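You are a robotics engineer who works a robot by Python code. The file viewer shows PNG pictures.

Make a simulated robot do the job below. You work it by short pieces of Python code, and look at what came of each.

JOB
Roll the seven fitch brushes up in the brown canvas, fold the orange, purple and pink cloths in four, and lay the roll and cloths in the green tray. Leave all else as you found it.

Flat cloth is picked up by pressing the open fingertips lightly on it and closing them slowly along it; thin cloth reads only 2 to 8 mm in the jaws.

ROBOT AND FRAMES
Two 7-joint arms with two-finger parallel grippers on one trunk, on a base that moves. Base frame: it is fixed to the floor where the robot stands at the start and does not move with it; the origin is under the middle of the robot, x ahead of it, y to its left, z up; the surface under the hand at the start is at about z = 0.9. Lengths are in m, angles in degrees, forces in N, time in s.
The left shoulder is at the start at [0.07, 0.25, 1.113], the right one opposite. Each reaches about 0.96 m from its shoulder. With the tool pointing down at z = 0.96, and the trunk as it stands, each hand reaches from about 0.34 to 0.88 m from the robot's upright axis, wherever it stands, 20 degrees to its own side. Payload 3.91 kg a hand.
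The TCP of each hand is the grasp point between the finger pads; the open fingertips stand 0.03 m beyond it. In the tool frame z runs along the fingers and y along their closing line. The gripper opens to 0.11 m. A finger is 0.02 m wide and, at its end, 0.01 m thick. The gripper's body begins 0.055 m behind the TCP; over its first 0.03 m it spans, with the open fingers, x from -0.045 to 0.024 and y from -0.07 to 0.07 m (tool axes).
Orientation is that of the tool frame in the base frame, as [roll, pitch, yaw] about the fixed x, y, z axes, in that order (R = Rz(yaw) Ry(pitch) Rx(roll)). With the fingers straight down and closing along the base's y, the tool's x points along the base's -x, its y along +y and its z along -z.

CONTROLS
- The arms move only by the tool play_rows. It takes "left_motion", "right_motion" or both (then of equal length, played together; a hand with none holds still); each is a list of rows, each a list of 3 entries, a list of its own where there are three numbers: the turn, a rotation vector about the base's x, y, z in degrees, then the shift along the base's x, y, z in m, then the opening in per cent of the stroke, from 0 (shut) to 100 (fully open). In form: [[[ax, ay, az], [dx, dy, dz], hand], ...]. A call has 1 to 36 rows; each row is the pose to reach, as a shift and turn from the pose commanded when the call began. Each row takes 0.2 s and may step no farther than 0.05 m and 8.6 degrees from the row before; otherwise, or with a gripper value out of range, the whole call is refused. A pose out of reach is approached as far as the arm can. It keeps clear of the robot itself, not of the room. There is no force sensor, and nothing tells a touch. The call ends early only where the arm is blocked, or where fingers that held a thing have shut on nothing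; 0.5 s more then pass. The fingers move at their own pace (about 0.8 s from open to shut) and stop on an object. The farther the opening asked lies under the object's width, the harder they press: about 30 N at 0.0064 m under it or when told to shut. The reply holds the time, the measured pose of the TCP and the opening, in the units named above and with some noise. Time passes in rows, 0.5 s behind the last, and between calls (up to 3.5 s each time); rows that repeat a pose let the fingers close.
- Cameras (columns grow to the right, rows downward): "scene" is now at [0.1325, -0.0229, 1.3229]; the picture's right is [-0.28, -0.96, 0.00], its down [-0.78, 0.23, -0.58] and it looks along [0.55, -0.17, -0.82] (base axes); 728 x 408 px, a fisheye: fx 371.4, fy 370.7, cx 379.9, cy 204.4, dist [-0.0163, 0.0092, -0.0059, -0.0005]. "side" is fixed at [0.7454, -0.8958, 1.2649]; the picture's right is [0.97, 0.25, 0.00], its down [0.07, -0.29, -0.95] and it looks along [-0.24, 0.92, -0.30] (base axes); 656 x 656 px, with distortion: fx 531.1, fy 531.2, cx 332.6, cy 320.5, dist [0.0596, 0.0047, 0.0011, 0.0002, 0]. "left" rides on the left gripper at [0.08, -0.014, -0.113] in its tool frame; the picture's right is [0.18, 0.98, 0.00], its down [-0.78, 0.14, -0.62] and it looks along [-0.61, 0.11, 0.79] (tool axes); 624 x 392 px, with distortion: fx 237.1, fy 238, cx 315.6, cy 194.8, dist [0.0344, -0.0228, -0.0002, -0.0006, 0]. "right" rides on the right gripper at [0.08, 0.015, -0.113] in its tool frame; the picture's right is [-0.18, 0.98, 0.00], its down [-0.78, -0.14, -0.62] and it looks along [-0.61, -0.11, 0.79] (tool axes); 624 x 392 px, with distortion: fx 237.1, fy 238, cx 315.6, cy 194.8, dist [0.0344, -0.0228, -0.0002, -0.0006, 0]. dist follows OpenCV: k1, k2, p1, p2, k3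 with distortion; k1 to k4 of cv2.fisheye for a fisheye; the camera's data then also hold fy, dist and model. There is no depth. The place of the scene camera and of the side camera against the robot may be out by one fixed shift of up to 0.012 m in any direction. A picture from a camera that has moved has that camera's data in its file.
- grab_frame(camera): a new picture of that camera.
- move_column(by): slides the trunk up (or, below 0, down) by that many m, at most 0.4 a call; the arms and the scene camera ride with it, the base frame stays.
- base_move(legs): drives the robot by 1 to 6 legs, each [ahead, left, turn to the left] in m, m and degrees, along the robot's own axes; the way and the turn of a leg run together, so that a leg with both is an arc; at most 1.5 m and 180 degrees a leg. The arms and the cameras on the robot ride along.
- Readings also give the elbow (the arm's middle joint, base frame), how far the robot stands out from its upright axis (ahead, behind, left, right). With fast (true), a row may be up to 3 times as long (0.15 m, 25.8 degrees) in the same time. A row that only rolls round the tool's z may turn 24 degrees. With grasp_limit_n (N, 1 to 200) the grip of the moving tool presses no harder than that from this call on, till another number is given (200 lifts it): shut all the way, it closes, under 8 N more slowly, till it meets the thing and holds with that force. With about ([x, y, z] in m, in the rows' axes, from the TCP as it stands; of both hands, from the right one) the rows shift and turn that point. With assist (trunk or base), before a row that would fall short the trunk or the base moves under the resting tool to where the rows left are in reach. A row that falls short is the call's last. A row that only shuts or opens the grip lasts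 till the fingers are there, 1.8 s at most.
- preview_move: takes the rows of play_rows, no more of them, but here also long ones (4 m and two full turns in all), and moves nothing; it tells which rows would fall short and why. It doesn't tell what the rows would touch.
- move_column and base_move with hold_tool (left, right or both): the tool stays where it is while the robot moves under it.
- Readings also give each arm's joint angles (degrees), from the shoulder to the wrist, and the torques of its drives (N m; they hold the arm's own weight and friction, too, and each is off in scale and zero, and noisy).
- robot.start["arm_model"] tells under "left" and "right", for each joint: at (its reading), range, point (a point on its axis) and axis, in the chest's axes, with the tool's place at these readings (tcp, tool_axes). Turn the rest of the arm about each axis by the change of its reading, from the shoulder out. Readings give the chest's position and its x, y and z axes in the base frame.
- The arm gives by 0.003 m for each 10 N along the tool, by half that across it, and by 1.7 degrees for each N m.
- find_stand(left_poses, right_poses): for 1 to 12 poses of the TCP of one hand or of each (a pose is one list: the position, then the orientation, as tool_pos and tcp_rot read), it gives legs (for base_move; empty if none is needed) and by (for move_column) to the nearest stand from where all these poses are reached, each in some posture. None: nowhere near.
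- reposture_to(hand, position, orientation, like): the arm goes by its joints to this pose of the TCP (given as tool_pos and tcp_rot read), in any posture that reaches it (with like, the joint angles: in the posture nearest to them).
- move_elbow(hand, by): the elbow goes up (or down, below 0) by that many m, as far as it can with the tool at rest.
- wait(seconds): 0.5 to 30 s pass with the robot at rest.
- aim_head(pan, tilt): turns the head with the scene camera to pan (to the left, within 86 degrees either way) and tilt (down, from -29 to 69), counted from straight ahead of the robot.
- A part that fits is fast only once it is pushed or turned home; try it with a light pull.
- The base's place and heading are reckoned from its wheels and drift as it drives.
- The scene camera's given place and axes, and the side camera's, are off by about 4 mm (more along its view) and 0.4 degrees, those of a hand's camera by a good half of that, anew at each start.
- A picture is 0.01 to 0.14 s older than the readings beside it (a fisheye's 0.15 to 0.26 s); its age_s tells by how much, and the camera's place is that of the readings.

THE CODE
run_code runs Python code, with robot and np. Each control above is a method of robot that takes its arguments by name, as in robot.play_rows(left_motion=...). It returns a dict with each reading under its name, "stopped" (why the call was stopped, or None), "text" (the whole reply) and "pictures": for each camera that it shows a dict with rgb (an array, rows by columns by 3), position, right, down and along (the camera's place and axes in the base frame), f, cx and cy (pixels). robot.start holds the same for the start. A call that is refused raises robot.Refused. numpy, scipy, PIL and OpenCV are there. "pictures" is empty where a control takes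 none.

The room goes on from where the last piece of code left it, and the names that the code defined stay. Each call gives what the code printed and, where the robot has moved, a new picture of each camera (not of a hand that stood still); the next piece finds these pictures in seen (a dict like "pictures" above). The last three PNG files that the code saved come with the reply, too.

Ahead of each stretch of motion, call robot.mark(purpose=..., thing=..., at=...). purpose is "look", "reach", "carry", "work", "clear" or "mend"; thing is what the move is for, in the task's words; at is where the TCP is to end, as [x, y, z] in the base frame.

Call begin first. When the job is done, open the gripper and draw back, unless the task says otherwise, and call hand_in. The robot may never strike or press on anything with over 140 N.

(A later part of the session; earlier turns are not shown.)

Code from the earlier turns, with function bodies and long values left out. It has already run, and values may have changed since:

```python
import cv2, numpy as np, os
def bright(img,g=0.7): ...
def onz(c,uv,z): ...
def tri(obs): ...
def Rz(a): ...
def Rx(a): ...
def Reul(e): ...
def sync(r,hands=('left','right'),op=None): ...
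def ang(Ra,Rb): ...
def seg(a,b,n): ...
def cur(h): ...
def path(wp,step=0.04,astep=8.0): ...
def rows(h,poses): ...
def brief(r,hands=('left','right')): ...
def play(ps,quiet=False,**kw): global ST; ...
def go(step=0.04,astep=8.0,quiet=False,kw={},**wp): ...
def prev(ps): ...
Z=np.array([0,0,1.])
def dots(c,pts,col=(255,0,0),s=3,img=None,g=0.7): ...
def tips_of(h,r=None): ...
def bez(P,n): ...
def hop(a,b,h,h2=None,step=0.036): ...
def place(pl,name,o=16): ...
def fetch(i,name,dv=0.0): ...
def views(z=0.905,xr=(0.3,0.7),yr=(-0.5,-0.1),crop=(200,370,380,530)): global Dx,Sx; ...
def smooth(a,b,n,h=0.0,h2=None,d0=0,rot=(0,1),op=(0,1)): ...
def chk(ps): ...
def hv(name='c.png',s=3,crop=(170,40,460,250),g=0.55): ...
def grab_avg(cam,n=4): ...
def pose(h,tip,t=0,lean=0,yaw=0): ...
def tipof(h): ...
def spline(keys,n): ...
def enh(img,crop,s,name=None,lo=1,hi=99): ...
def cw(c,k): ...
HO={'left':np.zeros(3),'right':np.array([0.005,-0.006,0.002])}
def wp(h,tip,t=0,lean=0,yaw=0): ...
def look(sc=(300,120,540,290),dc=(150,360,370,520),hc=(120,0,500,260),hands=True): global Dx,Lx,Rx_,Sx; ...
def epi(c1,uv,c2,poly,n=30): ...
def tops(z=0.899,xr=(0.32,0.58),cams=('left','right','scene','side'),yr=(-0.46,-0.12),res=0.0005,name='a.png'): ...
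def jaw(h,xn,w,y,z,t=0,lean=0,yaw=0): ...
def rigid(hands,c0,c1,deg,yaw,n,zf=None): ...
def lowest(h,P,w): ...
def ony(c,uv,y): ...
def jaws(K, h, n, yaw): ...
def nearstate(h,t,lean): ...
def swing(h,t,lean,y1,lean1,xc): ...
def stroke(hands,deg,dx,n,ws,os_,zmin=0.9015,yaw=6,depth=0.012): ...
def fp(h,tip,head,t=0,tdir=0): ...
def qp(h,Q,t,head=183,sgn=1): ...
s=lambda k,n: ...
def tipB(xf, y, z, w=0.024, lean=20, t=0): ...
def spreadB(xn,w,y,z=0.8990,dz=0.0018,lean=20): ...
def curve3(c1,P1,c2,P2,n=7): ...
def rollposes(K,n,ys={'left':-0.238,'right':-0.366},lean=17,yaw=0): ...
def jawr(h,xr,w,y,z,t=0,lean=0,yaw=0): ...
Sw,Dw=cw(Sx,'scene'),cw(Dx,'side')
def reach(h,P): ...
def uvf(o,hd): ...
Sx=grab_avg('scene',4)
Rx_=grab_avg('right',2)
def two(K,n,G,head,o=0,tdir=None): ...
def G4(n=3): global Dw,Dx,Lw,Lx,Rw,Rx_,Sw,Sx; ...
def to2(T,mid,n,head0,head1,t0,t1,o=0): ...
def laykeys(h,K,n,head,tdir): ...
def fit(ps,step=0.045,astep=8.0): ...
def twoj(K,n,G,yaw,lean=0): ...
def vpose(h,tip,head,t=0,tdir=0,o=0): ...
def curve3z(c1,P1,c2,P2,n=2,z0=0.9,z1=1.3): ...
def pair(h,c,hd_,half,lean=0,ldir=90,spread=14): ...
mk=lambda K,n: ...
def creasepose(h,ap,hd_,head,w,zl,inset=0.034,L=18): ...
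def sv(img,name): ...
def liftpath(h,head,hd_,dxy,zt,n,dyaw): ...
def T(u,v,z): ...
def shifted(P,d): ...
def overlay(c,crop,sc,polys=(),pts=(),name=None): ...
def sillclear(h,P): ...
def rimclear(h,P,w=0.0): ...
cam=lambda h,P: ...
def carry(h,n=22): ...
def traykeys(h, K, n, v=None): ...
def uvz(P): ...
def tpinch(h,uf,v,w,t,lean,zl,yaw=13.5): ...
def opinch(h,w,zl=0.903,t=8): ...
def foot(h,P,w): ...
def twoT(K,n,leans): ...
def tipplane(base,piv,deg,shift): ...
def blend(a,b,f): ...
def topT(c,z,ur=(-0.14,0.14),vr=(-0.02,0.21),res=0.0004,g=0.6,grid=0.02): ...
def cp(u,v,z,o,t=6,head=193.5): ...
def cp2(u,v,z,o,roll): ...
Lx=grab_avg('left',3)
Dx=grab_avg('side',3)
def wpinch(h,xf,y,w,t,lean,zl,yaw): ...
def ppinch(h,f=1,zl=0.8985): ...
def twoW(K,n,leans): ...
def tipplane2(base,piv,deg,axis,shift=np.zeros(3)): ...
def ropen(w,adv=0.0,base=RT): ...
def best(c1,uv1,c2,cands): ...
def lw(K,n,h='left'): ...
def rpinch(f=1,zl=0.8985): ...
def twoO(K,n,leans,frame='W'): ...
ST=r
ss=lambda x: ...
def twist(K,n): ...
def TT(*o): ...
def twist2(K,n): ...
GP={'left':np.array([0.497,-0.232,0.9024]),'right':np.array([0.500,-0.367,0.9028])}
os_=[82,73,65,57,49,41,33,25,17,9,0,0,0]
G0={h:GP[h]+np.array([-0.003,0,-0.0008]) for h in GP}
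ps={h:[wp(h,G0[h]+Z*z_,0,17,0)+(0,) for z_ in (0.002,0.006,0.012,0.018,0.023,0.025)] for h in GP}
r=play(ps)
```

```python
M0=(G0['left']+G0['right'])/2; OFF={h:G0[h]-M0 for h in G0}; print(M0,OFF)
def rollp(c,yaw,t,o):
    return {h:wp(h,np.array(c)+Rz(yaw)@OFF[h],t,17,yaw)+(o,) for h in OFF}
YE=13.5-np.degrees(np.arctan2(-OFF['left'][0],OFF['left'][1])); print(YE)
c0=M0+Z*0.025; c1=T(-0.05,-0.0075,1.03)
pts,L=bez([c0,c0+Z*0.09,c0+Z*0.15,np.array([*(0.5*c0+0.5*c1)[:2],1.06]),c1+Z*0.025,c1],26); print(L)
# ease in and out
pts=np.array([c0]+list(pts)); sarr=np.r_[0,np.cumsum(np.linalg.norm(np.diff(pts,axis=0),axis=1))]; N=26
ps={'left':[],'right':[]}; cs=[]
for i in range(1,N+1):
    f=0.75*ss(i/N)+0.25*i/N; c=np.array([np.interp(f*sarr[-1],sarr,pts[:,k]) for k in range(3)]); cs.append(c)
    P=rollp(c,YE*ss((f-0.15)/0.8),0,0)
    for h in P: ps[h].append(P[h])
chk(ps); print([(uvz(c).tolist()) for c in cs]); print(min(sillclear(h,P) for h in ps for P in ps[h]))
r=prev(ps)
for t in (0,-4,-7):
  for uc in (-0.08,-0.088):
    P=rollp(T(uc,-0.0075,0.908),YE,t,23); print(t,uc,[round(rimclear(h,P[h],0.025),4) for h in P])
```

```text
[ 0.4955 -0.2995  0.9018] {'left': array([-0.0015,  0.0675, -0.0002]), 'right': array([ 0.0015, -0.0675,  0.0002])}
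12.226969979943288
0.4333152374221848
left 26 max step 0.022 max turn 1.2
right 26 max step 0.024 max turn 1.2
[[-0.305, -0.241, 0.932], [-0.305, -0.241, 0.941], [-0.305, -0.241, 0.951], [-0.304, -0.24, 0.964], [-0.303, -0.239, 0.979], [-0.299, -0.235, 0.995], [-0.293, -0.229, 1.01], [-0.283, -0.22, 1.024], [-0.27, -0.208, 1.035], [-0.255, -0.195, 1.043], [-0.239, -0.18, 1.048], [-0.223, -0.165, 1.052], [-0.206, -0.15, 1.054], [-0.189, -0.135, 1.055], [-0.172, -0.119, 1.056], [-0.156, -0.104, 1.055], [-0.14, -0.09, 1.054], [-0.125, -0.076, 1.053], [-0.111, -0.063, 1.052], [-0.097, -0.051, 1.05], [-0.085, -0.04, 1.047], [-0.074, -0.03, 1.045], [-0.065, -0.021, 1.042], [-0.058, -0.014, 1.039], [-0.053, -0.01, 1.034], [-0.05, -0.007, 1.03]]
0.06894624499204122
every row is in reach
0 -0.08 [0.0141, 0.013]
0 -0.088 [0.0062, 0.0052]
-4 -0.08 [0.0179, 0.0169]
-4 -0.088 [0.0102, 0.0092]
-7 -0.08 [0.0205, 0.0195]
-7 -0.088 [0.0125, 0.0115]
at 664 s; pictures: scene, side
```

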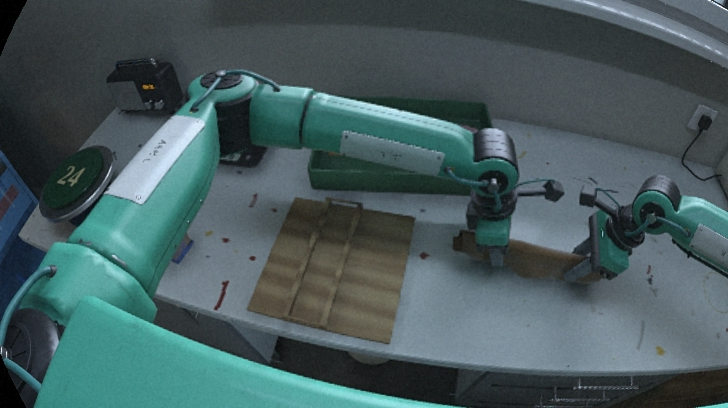

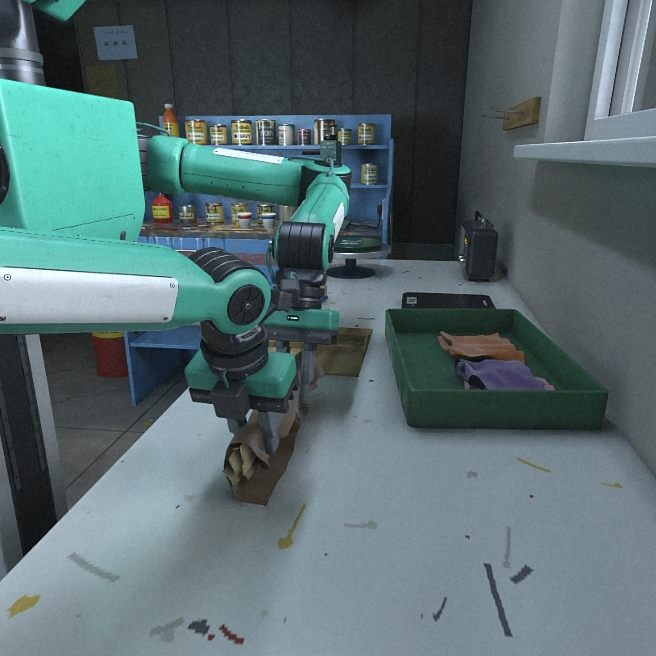

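```python
r=play({h:ps[h][:6] for h in ps})
G4(2); sv(enh(Dx['rgb'],(160,290,380,510),4),'D.png'); sv(enh(Sx['rgb'],(440,170,680,310),5),'S.png')
```

```text
left [ 0.4995 -0.2162  1.0233] [179.9, -16.7, -89.7] open 0.0209 err [0.0009 0.0002 0.0002] aerr 0.4 q [88.4, 12.0, -94.7, 99.2, -89.9, 68.7, -8.9] tq [24.34, 0.37, 8.81, 1.87, 0.08, -0.48, -0.05]
right [ 0.5062 -0.3745  1.0261] [-179.7, -17.1, 89.9] open 0.0213 err [-0.0004  0.0004  0.0006] aerr 0.3 q [90.5, 66.2, -97.3, 120.1, -84.3, 69.4, -31.9] tq [14.72, 0.4, 9.48, 0.64, 0.13, -0.67, 0.0]
Traceback (most recent call last):
  File "code276", line 2, in <module>
    G4(2); sv(enh(Dx['rgb'],(160,290,380,510),4),'D.png'); sv(enh(Sx['rgb'],(440,170,680,310),5),'S.png')
    ~~^^^
  File "code117", line 5, in G4
    Lw,Rw,Sw,Dw=cw(Lx,'left'),cw(Rx_,'right'),cw(Sx,'scene'),cw(Dx,'side')
                                              ~~^^^^^^^^^^^^
  File "code30", line 3, in cw
    def cw(c,k): d=dict(c); d['position']=c['position']+OFF[k]; return d
                                                        ~~~^^^
KeyError: 'scene'
at 667 s; pictures: scene, right, left, side
```

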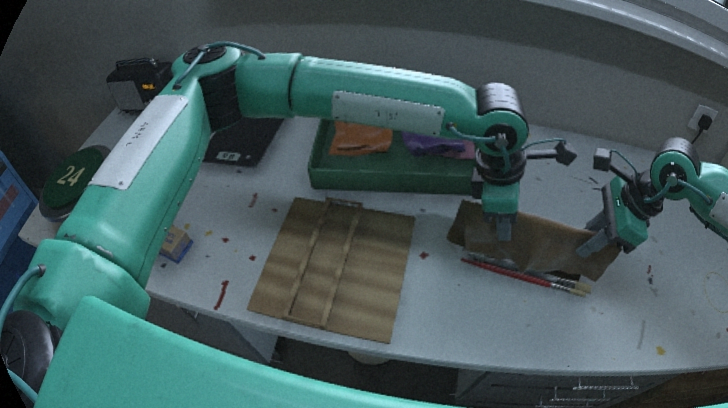

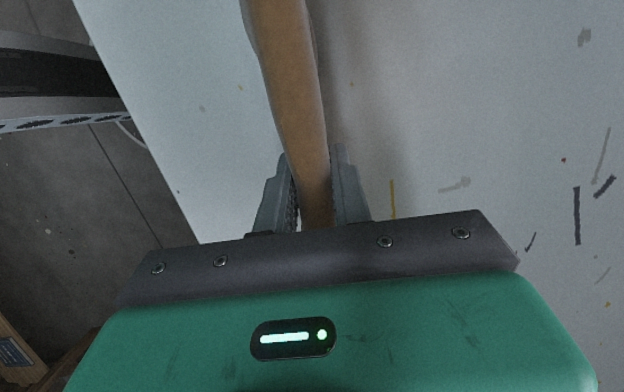

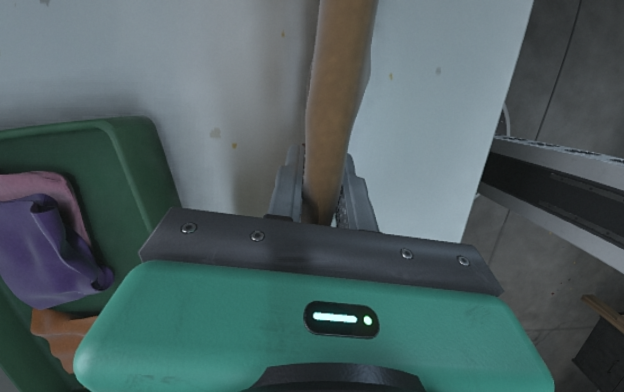

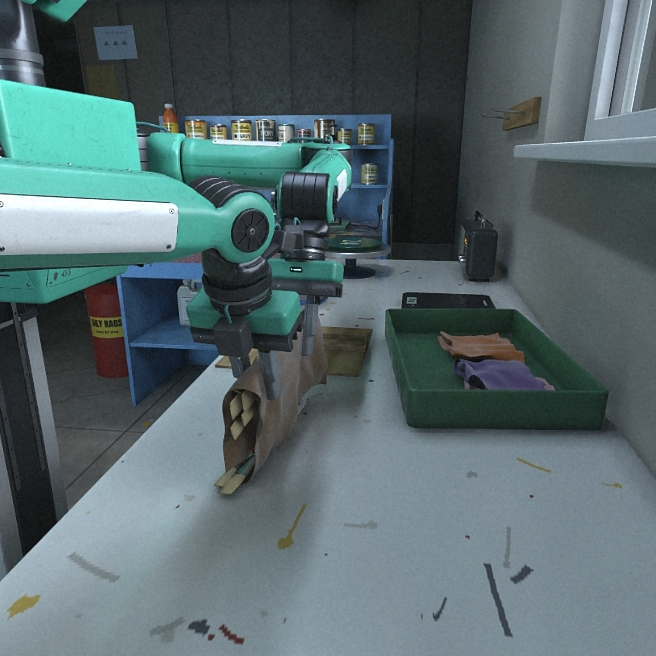

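```python
OFR=OFF
def rollp(c,yaw,t,o):
    return {h:wp(h,np.array(c)+Rz(yaw)@OFR[h],t,17,yaw)+(o,) for h in OFR}
print('HO',HO)
print('side',Dw['position']-Dx['position'],'scene approx',Sw['position']-Sx['position'])
# look for stored raw/corrected pairs
cams={k:v for k,v in globals().items() if isinstance(v,dict) and 'rgb' in v and 'position' in v}
for k,v in cams.items():
    for k2,v2 in cams.items():
        if k<k2 and v['rgb'] is v2['rgb']: print(k,k2,v['rgb'].shape,(v['position']-v2['position']).round(4))
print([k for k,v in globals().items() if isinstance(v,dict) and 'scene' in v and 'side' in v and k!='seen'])
sv(enh(Dx['rgb'],(180,310,350,510),5,None,0.5,99.5),'D.png'); sv(enh(Sx['rgb'],(430,180,650,310),5),'S.png')
```

```text
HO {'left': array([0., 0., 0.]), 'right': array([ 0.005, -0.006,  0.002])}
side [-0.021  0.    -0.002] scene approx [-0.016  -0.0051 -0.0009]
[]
at 667 s; pictures: D.png, S.png
```

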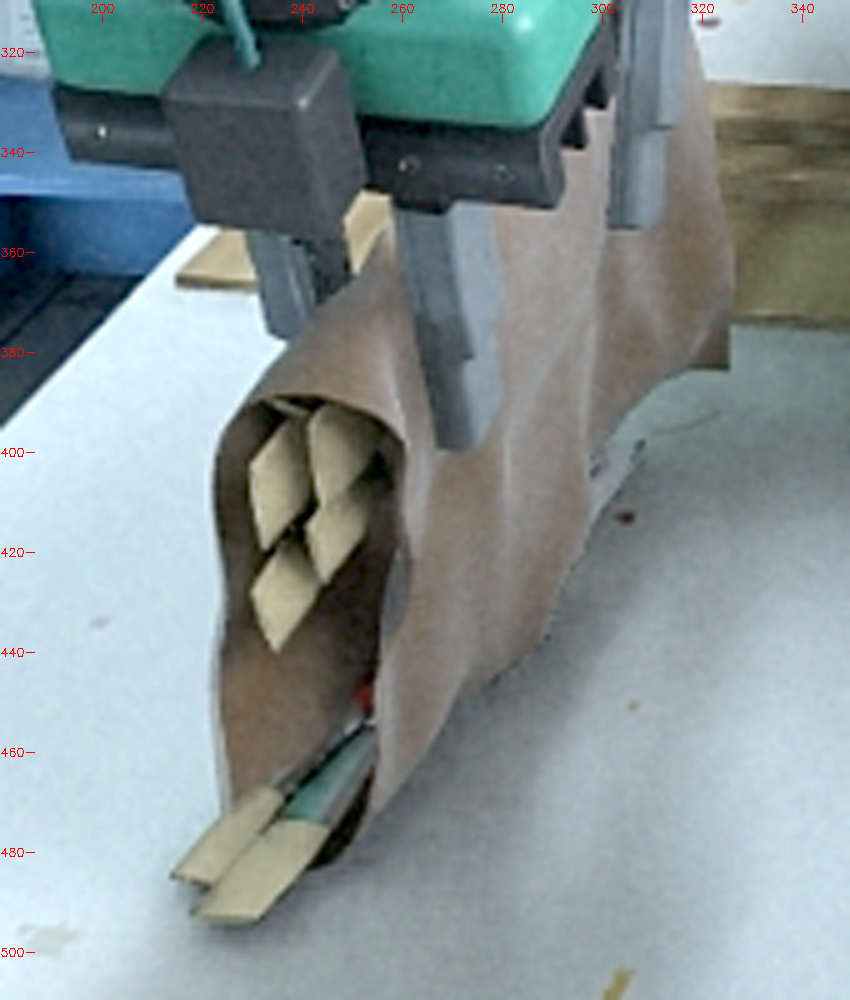

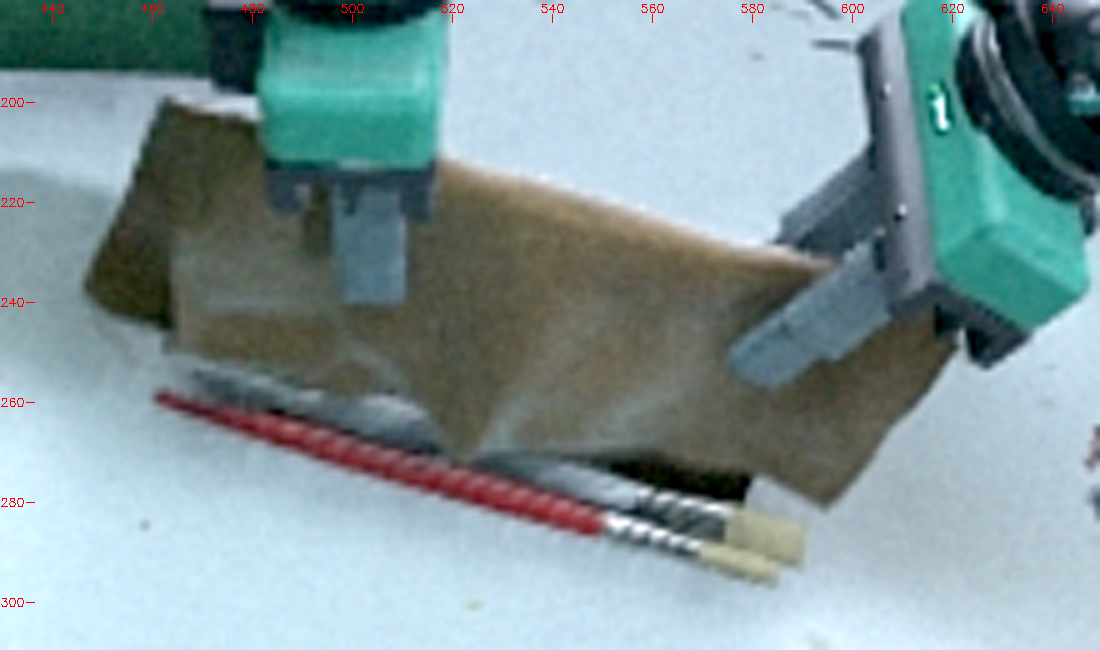

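```python
import linecache
src={}
for i in range(1,280):
    l=linecache.getlines('code%d'%i)
    if l: src[i]=''.join(l)
print(len(src))
for i,s_ in src.items():
    if i<274:
        for ln in s_.splitlines():
            if 'OFF' in ln and ('OFF=' in ln or "OFF['" in ln and '=' in ln.split("OFF['")[1][:14]): print(i,ln[:260])
import re
for i,s_ in src.items():
    if i<135:
        m=re.findall(r"mark\(purpose=['\"](\w+)['\"],\s*thing=['\"]([^'\"]+)",s_)
        if m: print(i,m)
```

```text
278
30 OFF={'scene':np.array([-0.016,-0.005,-0.002]),'side':np.array([-0.021,0.0,-0.002]),'left':np.zeros(3),'right':np.array([-0.005,0.006,-0.002])}
5 [('look', 'right end of the bench and the pink cloth')]
6 [('reach', 'fitch brushes and brown canvas')]
8 [('reach', 'black fitch brush')]
10 [('reach', 'black fitch brush'), ('carry', 'black fitch brush')]
12 [('carry', 'black fitch brush')]
17 [('reach', 'far edge of the brown canvas')]
19 [('reach', 'far edge of the brown canvas')]
20 [('work', 'far edge of the brown canvas')]
23 [('mend', 'far edge of the brown canvas')]
25 [('work', 'fold the brown canvas over the brushes')]
27 [('work', 'fold the brown canvas over the brushes'), ('clear', 'brown canvas')]
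28 [('clear', 'brown canvas')]
31 [('mend', 'folded-back hem of the brown canvas')]
34 [('mend', 'edge of the brown canvas')]
35 [('mend', 'edge of the brown canvas')]
36 [('work', 'fold the brown canvas over the brushes')]
37 [('clear', 'brown canvas'), ('reach', 'brown canvas with the brushes')]
39 [('work', 'snug the brown canvas round the brushes')]
41 [('work', 'roll the brushes up in the brown canvas')]
42 [('reach', 'brown canvas with the brushes'), ('work', 'roll the brushes up in the brown canvas')]
44 [('work', 'roll the brushes up in the brown canvas')]
47 [('work', 'roll the brushes up in the brown canvas')]
49 [('reach', 'roll of brown canvas')]
51 [('work', 'roll the brushes up in the brown canvas')]
53 [('work', 'roll the brushes up in the brown canvas')]
54 [('clear', 'roll of brown canvas')]
56 [('reach', 'tail of the brown canvas')]
57 [('work', 'tail of the brown canvas')]
58 [('work', 'wind the tail of the brown canvas round the brushes')]
60 [('work', 'wind the tail of the brown canvas round the brushes')]
61 [('clear', 'tail of the brown canvas')]
66 [('reach', 'outer end of the brown canvas'), ('work', 'brown canvas roll (draw it tight)')]
68 [('mend', 'brush heads at the end of the canvas roll')]
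69 [('carry', 'brown canvas with the brushes (to free table)')]
70 [('carry', 'brown canvas with the brushes (lay it flat)')]
71 [('reach', 'free outer end of the brown canvas')]
73 [('mend', 'doubled flap of the brown canvas (draw it out)')]
74 [('mend', 'doubled flap of the brown canvas')]
75 [('mend', 'doubled flap of the brown canvas (draw it out)')]
77 [('mend', 'corner of the brown canvas (unroll the doubled flap)')]
79 [('reach', 'edge of the brown canvas')]
80 [('reach', 'edge of the brown canvas'), ('work', 'edge of the brown canvas (raise it)')]
82 [('reach', 'fold of the brown canvas'), ('work', 'brown canvas (wrap it over the brushes)')]
84 [('work', 'brown canvas (wrap it over the brushes)')]
85 [('work', 'brown canvas (wrap it over the brushes)')]
86 [('reach', 'brown canvas roll')]
87 [('reach', 'brown canvas roll')]
88 [('reach', 'brown canvas roll')]
89 [('reach', 'brown canvas roll')]
90 [('work', 'brown canvas roll (tuck its end under)')]
92 [('mend', 'brown canvas roll (grip it lower)')]
93 [('work', 'brown canvas roll (tuck its end under)')]
94 [('work', 'brown canvas roll (tuck its end under)')]
96 [('work', 'brown canvas roll (tuck its end under)')]
97 [('clear', 'brown canvas roll')]
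99 [('mend', 'brown canvas roll (slide it back to rewind it)')]
100 [('mend', 'brown canvas roll (slide it back to rewind it)')]
106 [('mend', 'brown canvas roll (free its end to rewind it)')]
112 [('reach', 'orange cloth (near corners)')]
113 [('reach', 'orange cloth (near corners)'), ('work', 'orange cloth (pinch its near corners)')]
114 [('mend', 'orange cloth (right corner, pinch missed)')]
115 [('mend', 'orange cloth (pinch its right corner)')]
116 [('work', 'orange cloth (fold in half)')]
118 [('work', 'orange cloth (fold in half)')]
119 [('work', 'orange cloth (fold in half)')]
120 [('clear', 'orange cloth')]
123 [('reach', 'orange cloth (middle of the doubled strip)'), ('work', 'orange cloth (fold in four)')]
125 [('work', 'orange cloth (fold in four)')]
126 [('clear', 'orange cloth')]
127 [('clear', 'orange cloth')]
129 [('reach', 'purple cloth (centre of its side edges)')]
131 [('reach', 'purple cloth (centre of its side edges)')]
132 [('work', 'purple cloth (fold in half)'), ('work', 'purple cloth (fold in half)')]
133 [('work', 'purple cloth (fold in half)'), ('clear', 'purple cloth')]
134 [('reach', 'purple cloth (middle of the doubled strip)'), ('work', 'purple cloth (fold in four)')]
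at 667 s; pictures: none, as the robot has not moved
```

```python
OFF={'scene':np.array([-0.016,-0.005,-0.002]),'side':np.array([-0.021,0.0,-0.002]),'left':np.zeros(3),'right':np.array([-0.005,0.006,-0.002])}
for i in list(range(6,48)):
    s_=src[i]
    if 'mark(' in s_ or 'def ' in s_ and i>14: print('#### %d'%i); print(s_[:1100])
```

```text
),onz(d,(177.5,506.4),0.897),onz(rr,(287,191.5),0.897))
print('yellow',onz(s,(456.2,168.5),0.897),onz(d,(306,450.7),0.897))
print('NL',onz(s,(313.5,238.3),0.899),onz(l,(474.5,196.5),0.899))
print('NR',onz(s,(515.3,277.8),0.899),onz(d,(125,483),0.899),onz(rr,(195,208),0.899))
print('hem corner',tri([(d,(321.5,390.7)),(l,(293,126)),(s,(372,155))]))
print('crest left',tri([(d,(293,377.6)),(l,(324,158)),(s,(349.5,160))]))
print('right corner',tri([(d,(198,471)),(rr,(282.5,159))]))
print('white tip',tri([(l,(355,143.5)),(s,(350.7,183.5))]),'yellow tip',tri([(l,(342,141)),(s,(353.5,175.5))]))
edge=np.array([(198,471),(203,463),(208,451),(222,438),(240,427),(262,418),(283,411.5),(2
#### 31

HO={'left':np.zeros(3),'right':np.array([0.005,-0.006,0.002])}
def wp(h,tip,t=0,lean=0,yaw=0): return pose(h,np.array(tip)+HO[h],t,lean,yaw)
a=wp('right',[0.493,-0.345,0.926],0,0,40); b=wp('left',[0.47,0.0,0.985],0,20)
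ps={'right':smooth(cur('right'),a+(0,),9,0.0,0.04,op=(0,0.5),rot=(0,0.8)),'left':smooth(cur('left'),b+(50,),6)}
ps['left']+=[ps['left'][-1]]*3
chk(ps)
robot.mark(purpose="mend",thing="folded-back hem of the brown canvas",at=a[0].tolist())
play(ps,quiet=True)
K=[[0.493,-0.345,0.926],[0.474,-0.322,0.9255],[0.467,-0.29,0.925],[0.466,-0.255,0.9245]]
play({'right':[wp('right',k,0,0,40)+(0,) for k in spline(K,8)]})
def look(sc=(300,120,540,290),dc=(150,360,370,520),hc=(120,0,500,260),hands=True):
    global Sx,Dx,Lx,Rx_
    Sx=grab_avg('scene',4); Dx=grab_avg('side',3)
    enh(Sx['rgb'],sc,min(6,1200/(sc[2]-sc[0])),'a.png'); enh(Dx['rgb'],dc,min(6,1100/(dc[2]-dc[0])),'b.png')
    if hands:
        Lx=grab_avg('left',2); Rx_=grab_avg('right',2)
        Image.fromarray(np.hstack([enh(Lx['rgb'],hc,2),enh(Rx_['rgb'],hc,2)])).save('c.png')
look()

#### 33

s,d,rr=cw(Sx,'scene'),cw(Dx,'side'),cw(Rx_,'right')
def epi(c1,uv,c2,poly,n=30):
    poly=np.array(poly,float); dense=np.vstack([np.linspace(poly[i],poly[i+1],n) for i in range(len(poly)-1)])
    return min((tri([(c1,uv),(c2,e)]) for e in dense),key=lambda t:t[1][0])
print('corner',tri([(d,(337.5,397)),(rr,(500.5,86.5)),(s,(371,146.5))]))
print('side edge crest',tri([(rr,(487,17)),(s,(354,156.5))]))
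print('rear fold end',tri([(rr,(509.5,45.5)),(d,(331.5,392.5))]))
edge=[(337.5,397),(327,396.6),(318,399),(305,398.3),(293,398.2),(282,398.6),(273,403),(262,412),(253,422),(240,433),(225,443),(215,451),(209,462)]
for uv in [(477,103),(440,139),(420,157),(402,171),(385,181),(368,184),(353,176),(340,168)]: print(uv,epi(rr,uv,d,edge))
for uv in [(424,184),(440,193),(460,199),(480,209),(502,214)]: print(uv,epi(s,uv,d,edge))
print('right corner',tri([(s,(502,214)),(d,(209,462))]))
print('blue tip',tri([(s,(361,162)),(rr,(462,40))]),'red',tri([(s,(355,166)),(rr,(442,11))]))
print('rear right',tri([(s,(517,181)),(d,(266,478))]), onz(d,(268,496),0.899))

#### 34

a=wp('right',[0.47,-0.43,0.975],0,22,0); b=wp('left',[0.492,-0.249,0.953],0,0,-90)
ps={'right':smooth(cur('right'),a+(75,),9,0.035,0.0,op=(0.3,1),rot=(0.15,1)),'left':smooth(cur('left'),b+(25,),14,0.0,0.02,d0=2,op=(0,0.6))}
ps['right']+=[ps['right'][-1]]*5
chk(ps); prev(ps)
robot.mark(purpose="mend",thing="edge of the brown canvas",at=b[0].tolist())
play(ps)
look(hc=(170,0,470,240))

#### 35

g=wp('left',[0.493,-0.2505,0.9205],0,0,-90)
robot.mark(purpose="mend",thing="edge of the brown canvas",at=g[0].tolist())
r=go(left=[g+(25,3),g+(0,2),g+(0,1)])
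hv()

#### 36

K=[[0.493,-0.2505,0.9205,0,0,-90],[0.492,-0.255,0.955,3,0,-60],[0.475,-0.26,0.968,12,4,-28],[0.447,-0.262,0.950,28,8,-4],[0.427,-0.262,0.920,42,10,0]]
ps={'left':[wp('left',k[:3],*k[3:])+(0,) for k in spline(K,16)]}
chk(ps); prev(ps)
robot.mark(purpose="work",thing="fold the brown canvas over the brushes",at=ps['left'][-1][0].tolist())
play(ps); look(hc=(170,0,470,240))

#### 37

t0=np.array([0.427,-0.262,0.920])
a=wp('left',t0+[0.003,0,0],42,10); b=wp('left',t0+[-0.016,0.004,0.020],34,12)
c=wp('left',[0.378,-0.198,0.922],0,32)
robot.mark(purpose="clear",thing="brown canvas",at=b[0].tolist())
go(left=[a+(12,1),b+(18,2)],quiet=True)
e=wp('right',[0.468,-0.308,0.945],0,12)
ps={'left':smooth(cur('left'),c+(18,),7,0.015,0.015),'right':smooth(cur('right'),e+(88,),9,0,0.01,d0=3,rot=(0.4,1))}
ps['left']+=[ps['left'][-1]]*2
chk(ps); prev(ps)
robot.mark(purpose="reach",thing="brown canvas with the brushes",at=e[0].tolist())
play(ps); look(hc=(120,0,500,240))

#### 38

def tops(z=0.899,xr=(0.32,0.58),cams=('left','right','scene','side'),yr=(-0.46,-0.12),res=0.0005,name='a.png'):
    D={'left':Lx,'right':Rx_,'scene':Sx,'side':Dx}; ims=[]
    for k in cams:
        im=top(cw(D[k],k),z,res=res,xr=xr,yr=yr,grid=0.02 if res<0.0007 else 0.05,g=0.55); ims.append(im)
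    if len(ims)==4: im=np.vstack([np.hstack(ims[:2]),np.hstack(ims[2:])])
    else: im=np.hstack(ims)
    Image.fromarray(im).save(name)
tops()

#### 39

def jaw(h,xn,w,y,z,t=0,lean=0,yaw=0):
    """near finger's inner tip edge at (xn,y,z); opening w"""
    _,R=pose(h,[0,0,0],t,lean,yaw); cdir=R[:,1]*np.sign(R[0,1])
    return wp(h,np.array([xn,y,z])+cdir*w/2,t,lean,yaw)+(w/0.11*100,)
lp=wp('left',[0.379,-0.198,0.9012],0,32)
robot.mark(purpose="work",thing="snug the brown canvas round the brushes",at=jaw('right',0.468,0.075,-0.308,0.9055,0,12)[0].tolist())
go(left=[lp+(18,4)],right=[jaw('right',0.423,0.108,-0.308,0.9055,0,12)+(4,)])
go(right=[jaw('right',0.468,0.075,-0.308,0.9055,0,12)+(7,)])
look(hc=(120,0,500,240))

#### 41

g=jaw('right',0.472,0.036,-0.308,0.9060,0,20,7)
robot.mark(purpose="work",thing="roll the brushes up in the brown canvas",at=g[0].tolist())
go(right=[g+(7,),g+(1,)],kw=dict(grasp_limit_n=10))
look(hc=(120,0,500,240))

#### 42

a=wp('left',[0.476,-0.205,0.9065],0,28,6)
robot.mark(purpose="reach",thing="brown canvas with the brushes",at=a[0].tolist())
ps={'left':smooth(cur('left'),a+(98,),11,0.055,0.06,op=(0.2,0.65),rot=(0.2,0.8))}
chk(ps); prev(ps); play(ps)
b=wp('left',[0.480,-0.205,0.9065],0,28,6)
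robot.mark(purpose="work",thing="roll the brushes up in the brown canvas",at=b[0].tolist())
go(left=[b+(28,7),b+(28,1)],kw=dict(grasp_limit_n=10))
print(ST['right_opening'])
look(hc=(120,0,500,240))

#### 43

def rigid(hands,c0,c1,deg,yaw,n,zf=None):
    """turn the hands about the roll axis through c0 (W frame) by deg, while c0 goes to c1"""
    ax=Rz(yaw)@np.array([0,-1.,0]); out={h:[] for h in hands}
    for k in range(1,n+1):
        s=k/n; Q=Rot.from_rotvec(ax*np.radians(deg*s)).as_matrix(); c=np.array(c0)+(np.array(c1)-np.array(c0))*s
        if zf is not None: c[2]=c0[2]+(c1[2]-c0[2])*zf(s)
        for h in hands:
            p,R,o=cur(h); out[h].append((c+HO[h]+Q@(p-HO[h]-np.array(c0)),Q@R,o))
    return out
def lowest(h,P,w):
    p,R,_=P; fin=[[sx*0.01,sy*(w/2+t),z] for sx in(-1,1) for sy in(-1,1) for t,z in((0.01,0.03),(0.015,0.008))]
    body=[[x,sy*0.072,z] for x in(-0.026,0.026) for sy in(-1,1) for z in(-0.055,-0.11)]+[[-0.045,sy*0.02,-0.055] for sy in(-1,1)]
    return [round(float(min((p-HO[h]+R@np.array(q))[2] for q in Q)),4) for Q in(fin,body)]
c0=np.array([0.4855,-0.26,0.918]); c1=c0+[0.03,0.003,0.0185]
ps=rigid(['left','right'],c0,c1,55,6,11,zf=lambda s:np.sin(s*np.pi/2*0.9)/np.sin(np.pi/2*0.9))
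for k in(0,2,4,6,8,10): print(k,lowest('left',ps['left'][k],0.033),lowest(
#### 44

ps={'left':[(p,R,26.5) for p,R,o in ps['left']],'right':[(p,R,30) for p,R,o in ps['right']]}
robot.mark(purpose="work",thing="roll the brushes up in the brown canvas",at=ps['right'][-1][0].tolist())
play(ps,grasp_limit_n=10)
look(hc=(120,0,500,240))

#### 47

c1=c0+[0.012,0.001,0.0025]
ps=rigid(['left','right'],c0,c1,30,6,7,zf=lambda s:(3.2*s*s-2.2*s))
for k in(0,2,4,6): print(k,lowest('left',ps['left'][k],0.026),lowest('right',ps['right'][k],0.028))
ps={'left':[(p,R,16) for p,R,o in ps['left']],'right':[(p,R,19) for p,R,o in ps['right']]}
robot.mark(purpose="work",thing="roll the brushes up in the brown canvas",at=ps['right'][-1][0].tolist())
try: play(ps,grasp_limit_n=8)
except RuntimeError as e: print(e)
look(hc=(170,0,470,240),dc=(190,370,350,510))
at 667 s; pictures: none, as the robot has not moved
```

```python
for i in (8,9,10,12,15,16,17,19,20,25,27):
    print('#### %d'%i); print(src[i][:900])
G4(8)
sv(enh(Dx['rgb'],(180,310,350,510),5,None,0.5,99.5),'D.png'); sv(enh(Sx['rgb'],(430,180,650,310),5),'S.png')
r=ST; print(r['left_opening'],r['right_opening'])
```

```text
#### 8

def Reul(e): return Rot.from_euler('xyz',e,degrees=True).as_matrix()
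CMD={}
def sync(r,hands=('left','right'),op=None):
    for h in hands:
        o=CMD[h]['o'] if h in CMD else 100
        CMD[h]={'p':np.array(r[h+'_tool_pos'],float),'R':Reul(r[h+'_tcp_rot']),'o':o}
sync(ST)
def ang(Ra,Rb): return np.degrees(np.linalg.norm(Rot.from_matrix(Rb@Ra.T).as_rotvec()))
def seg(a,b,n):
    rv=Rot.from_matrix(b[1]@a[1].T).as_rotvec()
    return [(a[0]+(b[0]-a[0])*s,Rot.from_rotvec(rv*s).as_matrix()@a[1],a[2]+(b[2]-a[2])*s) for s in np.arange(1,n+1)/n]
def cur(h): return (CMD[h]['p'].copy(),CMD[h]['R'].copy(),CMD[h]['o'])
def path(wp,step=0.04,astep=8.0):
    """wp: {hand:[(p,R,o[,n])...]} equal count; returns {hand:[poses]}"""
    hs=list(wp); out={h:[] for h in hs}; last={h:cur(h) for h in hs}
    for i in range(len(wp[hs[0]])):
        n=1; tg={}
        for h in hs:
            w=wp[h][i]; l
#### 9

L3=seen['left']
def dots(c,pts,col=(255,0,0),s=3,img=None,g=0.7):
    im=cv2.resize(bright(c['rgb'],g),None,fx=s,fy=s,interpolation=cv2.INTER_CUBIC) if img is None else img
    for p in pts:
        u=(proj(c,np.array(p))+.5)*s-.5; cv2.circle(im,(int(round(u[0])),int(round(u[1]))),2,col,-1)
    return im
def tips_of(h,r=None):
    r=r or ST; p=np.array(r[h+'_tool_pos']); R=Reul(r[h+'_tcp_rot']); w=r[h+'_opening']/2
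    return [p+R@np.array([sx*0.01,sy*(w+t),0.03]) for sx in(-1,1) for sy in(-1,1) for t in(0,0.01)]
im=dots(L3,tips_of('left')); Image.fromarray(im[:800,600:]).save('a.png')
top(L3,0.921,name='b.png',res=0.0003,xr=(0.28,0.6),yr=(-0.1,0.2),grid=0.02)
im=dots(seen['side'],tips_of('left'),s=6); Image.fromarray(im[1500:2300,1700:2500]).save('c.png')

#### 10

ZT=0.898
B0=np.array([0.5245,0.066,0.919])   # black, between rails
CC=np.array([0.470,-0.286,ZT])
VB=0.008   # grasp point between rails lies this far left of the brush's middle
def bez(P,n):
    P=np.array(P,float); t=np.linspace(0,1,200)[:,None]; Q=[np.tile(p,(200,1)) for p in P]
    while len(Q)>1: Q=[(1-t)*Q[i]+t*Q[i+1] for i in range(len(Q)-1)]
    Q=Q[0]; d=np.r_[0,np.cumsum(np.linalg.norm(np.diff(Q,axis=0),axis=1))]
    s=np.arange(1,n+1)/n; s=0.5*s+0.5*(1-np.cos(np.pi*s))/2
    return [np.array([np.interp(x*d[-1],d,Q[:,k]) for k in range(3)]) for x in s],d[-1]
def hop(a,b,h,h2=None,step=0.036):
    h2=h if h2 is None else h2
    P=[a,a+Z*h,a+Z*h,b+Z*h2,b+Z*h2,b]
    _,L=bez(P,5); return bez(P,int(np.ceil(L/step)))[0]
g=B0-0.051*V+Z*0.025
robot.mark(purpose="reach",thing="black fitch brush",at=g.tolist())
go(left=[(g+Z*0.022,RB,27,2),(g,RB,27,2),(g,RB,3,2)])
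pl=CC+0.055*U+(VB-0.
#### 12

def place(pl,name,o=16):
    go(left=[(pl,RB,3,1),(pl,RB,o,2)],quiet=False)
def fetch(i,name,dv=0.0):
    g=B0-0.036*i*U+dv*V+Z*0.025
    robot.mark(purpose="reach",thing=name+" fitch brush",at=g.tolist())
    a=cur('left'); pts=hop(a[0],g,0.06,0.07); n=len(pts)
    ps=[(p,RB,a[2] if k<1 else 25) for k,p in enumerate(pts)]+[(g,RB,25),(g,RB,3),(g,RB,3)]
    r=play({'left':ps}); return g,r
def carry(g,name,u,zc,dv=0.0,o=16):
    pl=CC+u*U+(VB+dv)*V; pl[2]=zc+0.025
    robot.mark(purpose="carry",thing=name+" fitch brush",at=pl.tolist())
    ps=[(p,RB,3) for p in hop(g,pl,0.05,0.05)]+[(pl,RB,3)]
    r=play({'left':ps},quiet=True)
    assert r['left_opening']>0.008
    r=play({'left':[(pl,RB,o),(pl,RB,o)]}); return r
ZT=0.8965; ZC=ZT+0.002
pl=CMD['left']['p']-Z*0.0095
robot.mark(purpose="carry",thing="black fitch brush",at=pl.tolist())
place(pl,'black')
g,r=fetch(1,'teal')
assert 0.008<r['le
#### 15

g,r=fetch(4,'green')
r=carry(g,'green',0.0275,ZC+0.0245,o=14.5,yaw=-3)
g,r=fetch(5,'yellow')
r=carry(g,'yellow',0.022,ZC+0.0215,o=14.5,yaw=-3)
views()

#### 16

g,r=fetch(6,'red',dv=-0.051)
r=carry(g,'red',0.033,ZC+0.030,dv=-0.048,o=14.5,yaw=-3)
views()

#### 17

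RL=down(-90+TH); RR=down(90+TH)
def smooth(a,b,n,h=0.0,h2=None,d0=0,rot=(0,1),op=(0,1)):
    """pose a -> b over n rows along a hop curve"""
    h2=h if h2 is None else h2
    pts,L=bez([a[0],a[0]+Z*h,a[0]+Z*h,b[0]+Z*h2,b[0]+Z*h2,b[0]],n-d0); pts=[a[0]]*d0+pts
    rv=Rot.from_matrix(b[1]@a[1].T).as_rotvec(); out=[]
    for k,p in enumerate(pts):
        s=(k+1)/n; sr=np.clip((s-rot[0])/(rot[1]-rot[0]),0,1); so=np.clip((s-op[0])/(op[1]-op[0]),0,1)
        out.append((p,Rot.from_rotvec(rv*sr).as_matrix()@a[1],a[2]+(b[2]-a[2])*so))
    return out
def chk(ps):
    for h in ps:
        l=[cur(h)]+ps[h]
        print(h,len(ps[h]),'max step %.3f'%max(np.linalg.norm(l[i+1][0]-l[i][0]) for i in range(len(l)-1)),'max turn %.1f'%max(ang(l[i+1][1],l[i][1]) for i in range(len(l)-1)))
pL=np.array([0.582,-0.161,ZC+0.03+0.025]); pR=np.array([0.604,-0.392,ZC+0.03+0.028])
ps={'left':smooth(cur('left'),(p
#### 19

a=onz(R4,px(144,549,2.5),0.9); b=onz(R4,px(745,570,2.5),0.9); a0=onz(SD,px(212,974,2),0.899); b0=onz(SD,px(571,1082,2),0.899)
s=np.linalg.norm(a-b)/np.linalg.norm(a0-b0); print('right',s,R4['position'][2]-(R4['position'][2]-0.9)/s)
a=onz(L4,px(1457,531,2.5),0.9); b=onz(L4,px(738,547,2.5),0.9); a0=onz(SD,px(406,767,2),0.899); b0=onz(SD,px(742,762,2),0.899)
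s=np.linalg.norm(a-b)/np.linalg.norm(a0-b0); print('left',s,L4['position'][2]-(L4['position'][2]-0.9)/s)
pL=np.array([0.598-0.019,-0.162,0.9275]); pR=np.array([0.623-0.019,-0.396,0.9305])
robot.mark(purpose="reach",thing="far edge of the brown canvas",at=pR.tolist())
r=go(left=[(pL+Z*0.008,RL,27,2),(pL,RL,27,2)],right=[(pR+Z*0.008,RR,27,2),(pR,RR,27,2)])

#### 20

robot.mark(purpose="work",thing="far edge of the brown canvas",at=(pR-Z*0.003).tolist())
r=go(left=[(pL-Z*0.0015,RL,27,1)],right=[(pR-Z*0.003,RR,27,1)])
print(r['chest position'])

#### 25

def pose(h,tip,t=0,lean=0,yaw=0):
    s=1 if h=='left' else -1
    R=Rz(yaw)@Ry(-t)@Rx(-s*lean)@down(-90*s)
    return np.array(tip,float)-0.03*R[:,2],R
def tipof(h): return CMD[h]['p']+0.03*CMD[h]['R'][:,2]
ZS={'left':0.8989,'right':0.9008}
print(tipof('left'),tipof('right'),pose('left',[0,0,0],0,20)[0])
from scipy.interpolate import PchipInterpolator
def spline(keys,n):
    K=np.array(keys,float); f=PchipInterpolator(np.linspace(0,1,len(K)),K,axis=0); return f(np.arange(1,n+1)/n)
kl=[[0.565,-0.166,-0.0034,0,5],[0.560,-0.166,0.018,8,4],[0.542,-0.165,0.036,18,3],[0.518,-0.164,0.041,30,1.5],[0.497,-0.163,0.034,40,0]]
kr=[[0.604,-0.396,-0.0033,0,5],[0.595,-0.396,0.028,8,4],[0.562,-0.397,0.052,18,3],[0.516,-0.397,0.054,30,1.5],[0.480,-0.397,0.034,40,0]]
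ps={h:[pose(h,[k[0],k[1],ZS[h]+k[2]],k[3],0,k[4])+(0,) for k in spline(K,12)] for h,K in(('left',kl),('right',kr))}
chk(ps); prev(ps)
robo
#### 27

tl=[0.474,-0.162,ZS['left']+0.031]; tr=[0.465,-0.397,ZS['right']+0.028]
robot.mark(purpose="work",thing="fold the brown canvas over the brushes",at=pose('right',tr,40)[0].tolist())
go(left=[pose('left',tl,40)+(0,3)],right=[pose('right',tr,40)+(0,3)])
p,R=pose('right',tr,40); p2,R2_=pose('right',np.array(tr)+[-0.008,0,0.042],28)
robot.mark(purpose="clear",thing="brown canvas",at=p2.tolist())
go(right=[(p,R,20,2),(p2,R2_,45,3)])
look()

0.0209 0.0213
at 667 s; pictures: D.png, S.png
```

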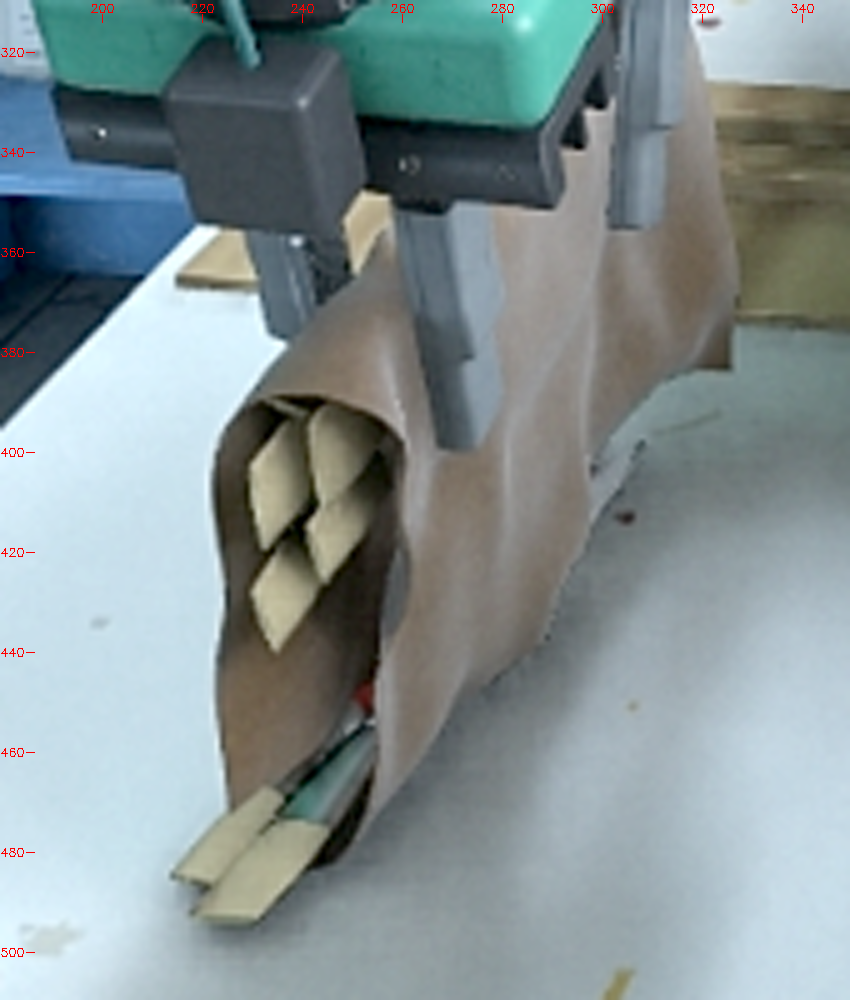

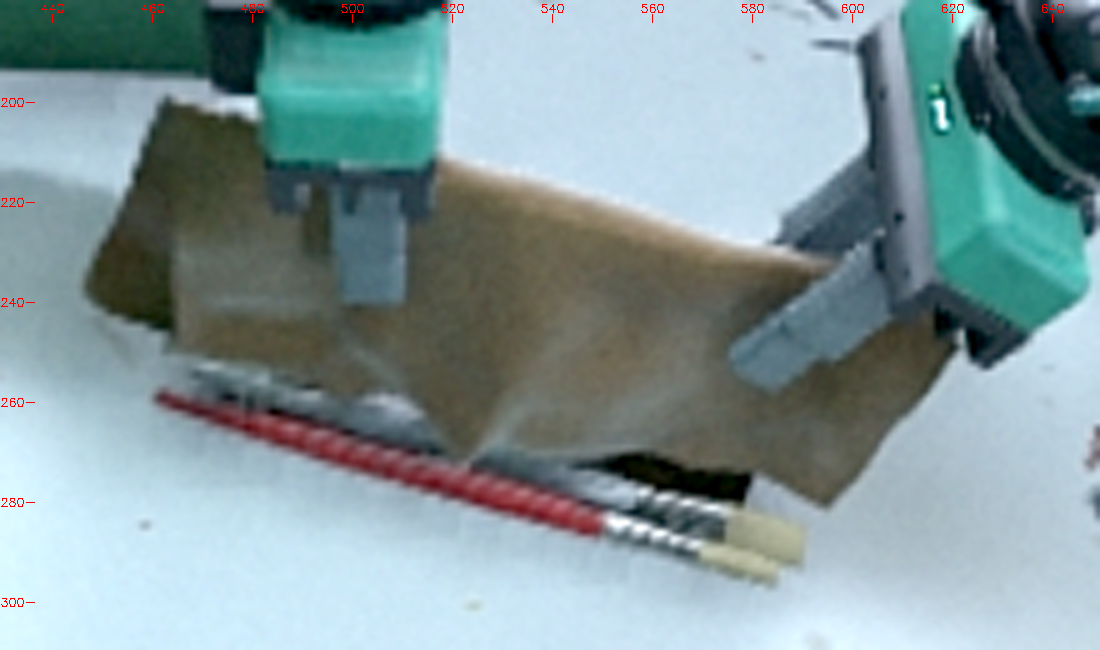

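```python
def TW(*o):
    p,e=tri([(c,np.array(x,float)) for c,x in o]); return p.round(3),e
print('red head tip',TW((Sw,(584,295)),(Dw,(217,486))),'white head tip',TW((Sw,(590,287)),(Dw,(224,493))))
print('red handle tip',onz(Sw,np.array((460.5,258.7)),0.901).round(3),'white handle tip',TW((Sw,(467,254)),(Dw,(307.5,398))),onz(Dw,np.array((307.5,398.)),0.901).round(3))
print('near flap right corner',[TW((Sw,(595,281)),(Dw,d)) for d in ((225,470),(224,460),(224,450),(223,440))])
print('far flap right corner',TW((Sw,(578.5,280)),(Dw,(243,483))))
print('far flap left corner',TW((Sw,(447,238)),(Dw,(326,383))),TW((Sw,(447,238)),(Dw,(327,370))))
print('apex right',TW((Sw,(620,246)),(Dw,(238,389))))
for n,s_ in (('near left corner',(463,250)),('near mid low',(523,271))):
    print(n,[ (x,onz(Sw,np.array(s_,float),z).round(3)) for x,z in enumerate((0.91,0.93,0.95))])
print(tipof('left'),tipof('right')-HO['right'])
sv(np.vstack([bright(Lx['rgb'],0.7),bright(Rx_['rgb'],0.7)]),'H.png')
print([k for k in ('rigid','rollposes','go','look') if k in globals()])
for i in range(135,236):
    if 'base_move' in src[i]: print(i,[l[:200] for l in src[i].splitlines() if 'base_move' in l])
```

```text
red head tip (array([ 0.466, -0.414,  0.899]), [0.002, 0.002]) white head tip (array([ 0.483, -0.427,  0.902]), [0.0038, 0.0038])
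red handle tip [ 0.482 -0.166  0.901] white handle tip (array([ 0.498, -0.175,  0.9  ]), [0.0015, 0.0015]) [ 0.5   -0.176  0.901]
near flap right corner [(array([ 0.482, -0.424,  0.928]), [0.0021, 0.0021]), (array([ 0.478, -0.419,  0.936]), [0.0008, 0.0008]), (array([ 0.474, -0.413,  0.945]), [0.001, 0.001]), (array([ 0.47 , -0.408,  0.953]), [0.0024, 0.0024])]
far flap right corner (array([ 0.494, -0.402,  0.9  ]), [0.0034, 0.0034])
far flap left corner (array([ 0.517, -0.132,  0.908]), [0.0016, 0.0016]) (array([ 0.512, -0.129,  0.925]), [0.0083, 0.0083])
apex right (array([ 0.498, -0.422,  1.025]), [0.002, 0.002])
near left corner [(0, array([ 0.496, -0.166,  0.91 ])), (1, array([ 0.482, -0.165,  0.93 ])), (2, array([ 0.468, -0.164,  0.95 ]))]
near mid low [(0, array([ 0.482, -0.283,  0.91 ])), (1, array([ 0.469, -0.277,  0.93 ])), (2, array([ 0.456, -0.272,  0.95 ]))]
[ 0.4986 -0.2252  0.9944] [ 0.5016 -0.3602  0.9948]
['rigid', 'rollposes', 'go', 'look']
139 ["r=robot.base_move(legs=[[-0.018,-0.36,0]]); ST=r; sync(r); brief(r); print(r['stopped'],r['chest position'],r['chest axes'])"]
178 ["r=robot.base_move(legs=[[0.0,0.61,0.0]]); ST=r; sync(r); print(r['text'])"]
218 ["r=robot.base_move(legs=[[0.0,-0.20,0.0]]); ST=r; sync(r); print(r['robot x, y, heading'] if 'robot x, y, heading' in r else r['text'])"]
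224 ["r=robot.base_move(legs=[[0.02,0.145,0.0]]); ST=r; sync(r); print(r['robot x, y, heading'])"]
at 667 s; pictures: H.png
```

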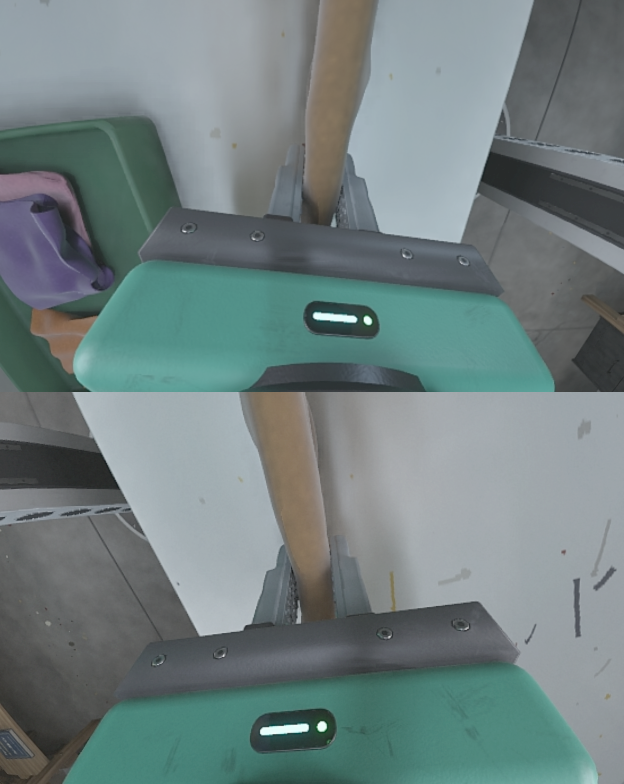

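```python
cN=(tipof('left')+tipof('right')-HO['right'])/2; print(cN)
ps={'left':[],'right':[]}
for i in range(1,7):
    f=ss(i/6); P=rollp(cN+np.array([0.035*f**1.5,0,0.035*f]),0,8*f,0)
    for h in P: ps[h].append(P[h])
chk(ps); r=prev(ps)
if 'every row' in r['text']:
    robot.mark(purpose='mend',thing='brown canvas with five brushes (to free table, to rewrap)',at=[0.70,-0.33,0.94])
    r=play(ps)
    G4(2); sv(enh(Dx['rgb'],(180,290,400,510),4,None,0.5,99.5),'D.png'); sv(enh(Sx['rgb'],(430,160,670,310),5),'S.png')
```

```text
[ 0.5001 -0.2927  0.9946]
left 6 max step 0.012 max turn 1.9
right 6 max step 0.012 max turn 1.9
every row is in reach
left [ 0.53   -0.2161  1.0581] [-171.7, -16.6, -92.6] open 0.0062 err [0.0004 0.0003 0.0003] aerr 0.3 q [91.9, 12.0, -93.8, 98.6, -93.9, 68.4, -9.7] tq [24.1, 1.23, 8.91, -0.01, 0.02, -0.39, -0.06]
right [ 0.5378 -0.3735  1.0612] [171.7, -16.8, 92.4] open 0.0083 err [0.0002 0.0014 0.001 ] aerr 0.1 q [92.8, 65.9, -94.6, 119.5, -88.2, 69.0, -32.0] tq [15.34, -0.69, 9.67, -0.1, 0.28, -0.37, 0.05]
STOPPED stopped in row 6 (left hand): the held thing left the tool; the commanded pose is now the measured one
time_s: 668.2
left_tool_pos: [0.53, -0.2161, 1.0581]
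left_tcp_rot: [-171.7, -16.6, -92.6]
left_opening: 0.0062
left_joint angles: [91.9, 12.0, -93.8, 98.6, -93.9, 68.4, -9.7]
left_joint torques: [24.1, 1.23, 8.91, -0.01, 0.02, -0.39, -0.06]
left_elbow: [0.42, 0.201, 1.263]
right_tool_pos: [0.5378, -0.3735, 1.0612]
right_tcp_rot: [171.7, -16.8, 92.4]
right_opening: 0.0083
right_joint angles: [92.8, 65.9, -94.6, 119.5, -88.2, 69.0, -32.0]
right_joint torques: [15.34, -0.69, 9.67, -0.1, 0.28, -0.37, 0.05]
right_elbow: [0.303, -0.737, 1.259]
left joints allow a turn about the tool's z of: [160.0, -180.0]
right joints allow a turn about the tool's z of: [200.0, -140.0]
trunk travel left (down, up): [-0.686, 0.254]
robot x, y, heading: [-0.0109, -0.157, 6.3]
stands out: [0.59, 0.29, 0.37, 0.68]
chest position: [-0.0052, -0.1605, 1.251]
chest axes: [[0.9945, 0.1044, -0.0039], [-0.1044, 0.9945, 0.0013], [0.004, -0.0009, 1.0]]
head pan, tilt: [11.9, 49.9]
stopped in row 6 (left hand): the held thing left the tool; the commanded pose is now the measured one
Traceback (most recent call last):
  File "code283", line 9, in <module>
    r=play(ps)
  File "code8", line 42, in play
    brief(r,hs); print(r['text']); sync(r,hs); raise RuntimeError('stopped: %s'%r['stopped'])
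                                               ^^^^^^^^^^^^^^^^^^^^^^^^^^^^^^^^^^^^^^^^^^^^^^
RuntimeError: stopped: stopped in row 6 (left hand): the held thing left the tool; the commanded pose is now the measured one
at 668 s; pictures: scene, right, left, side
```

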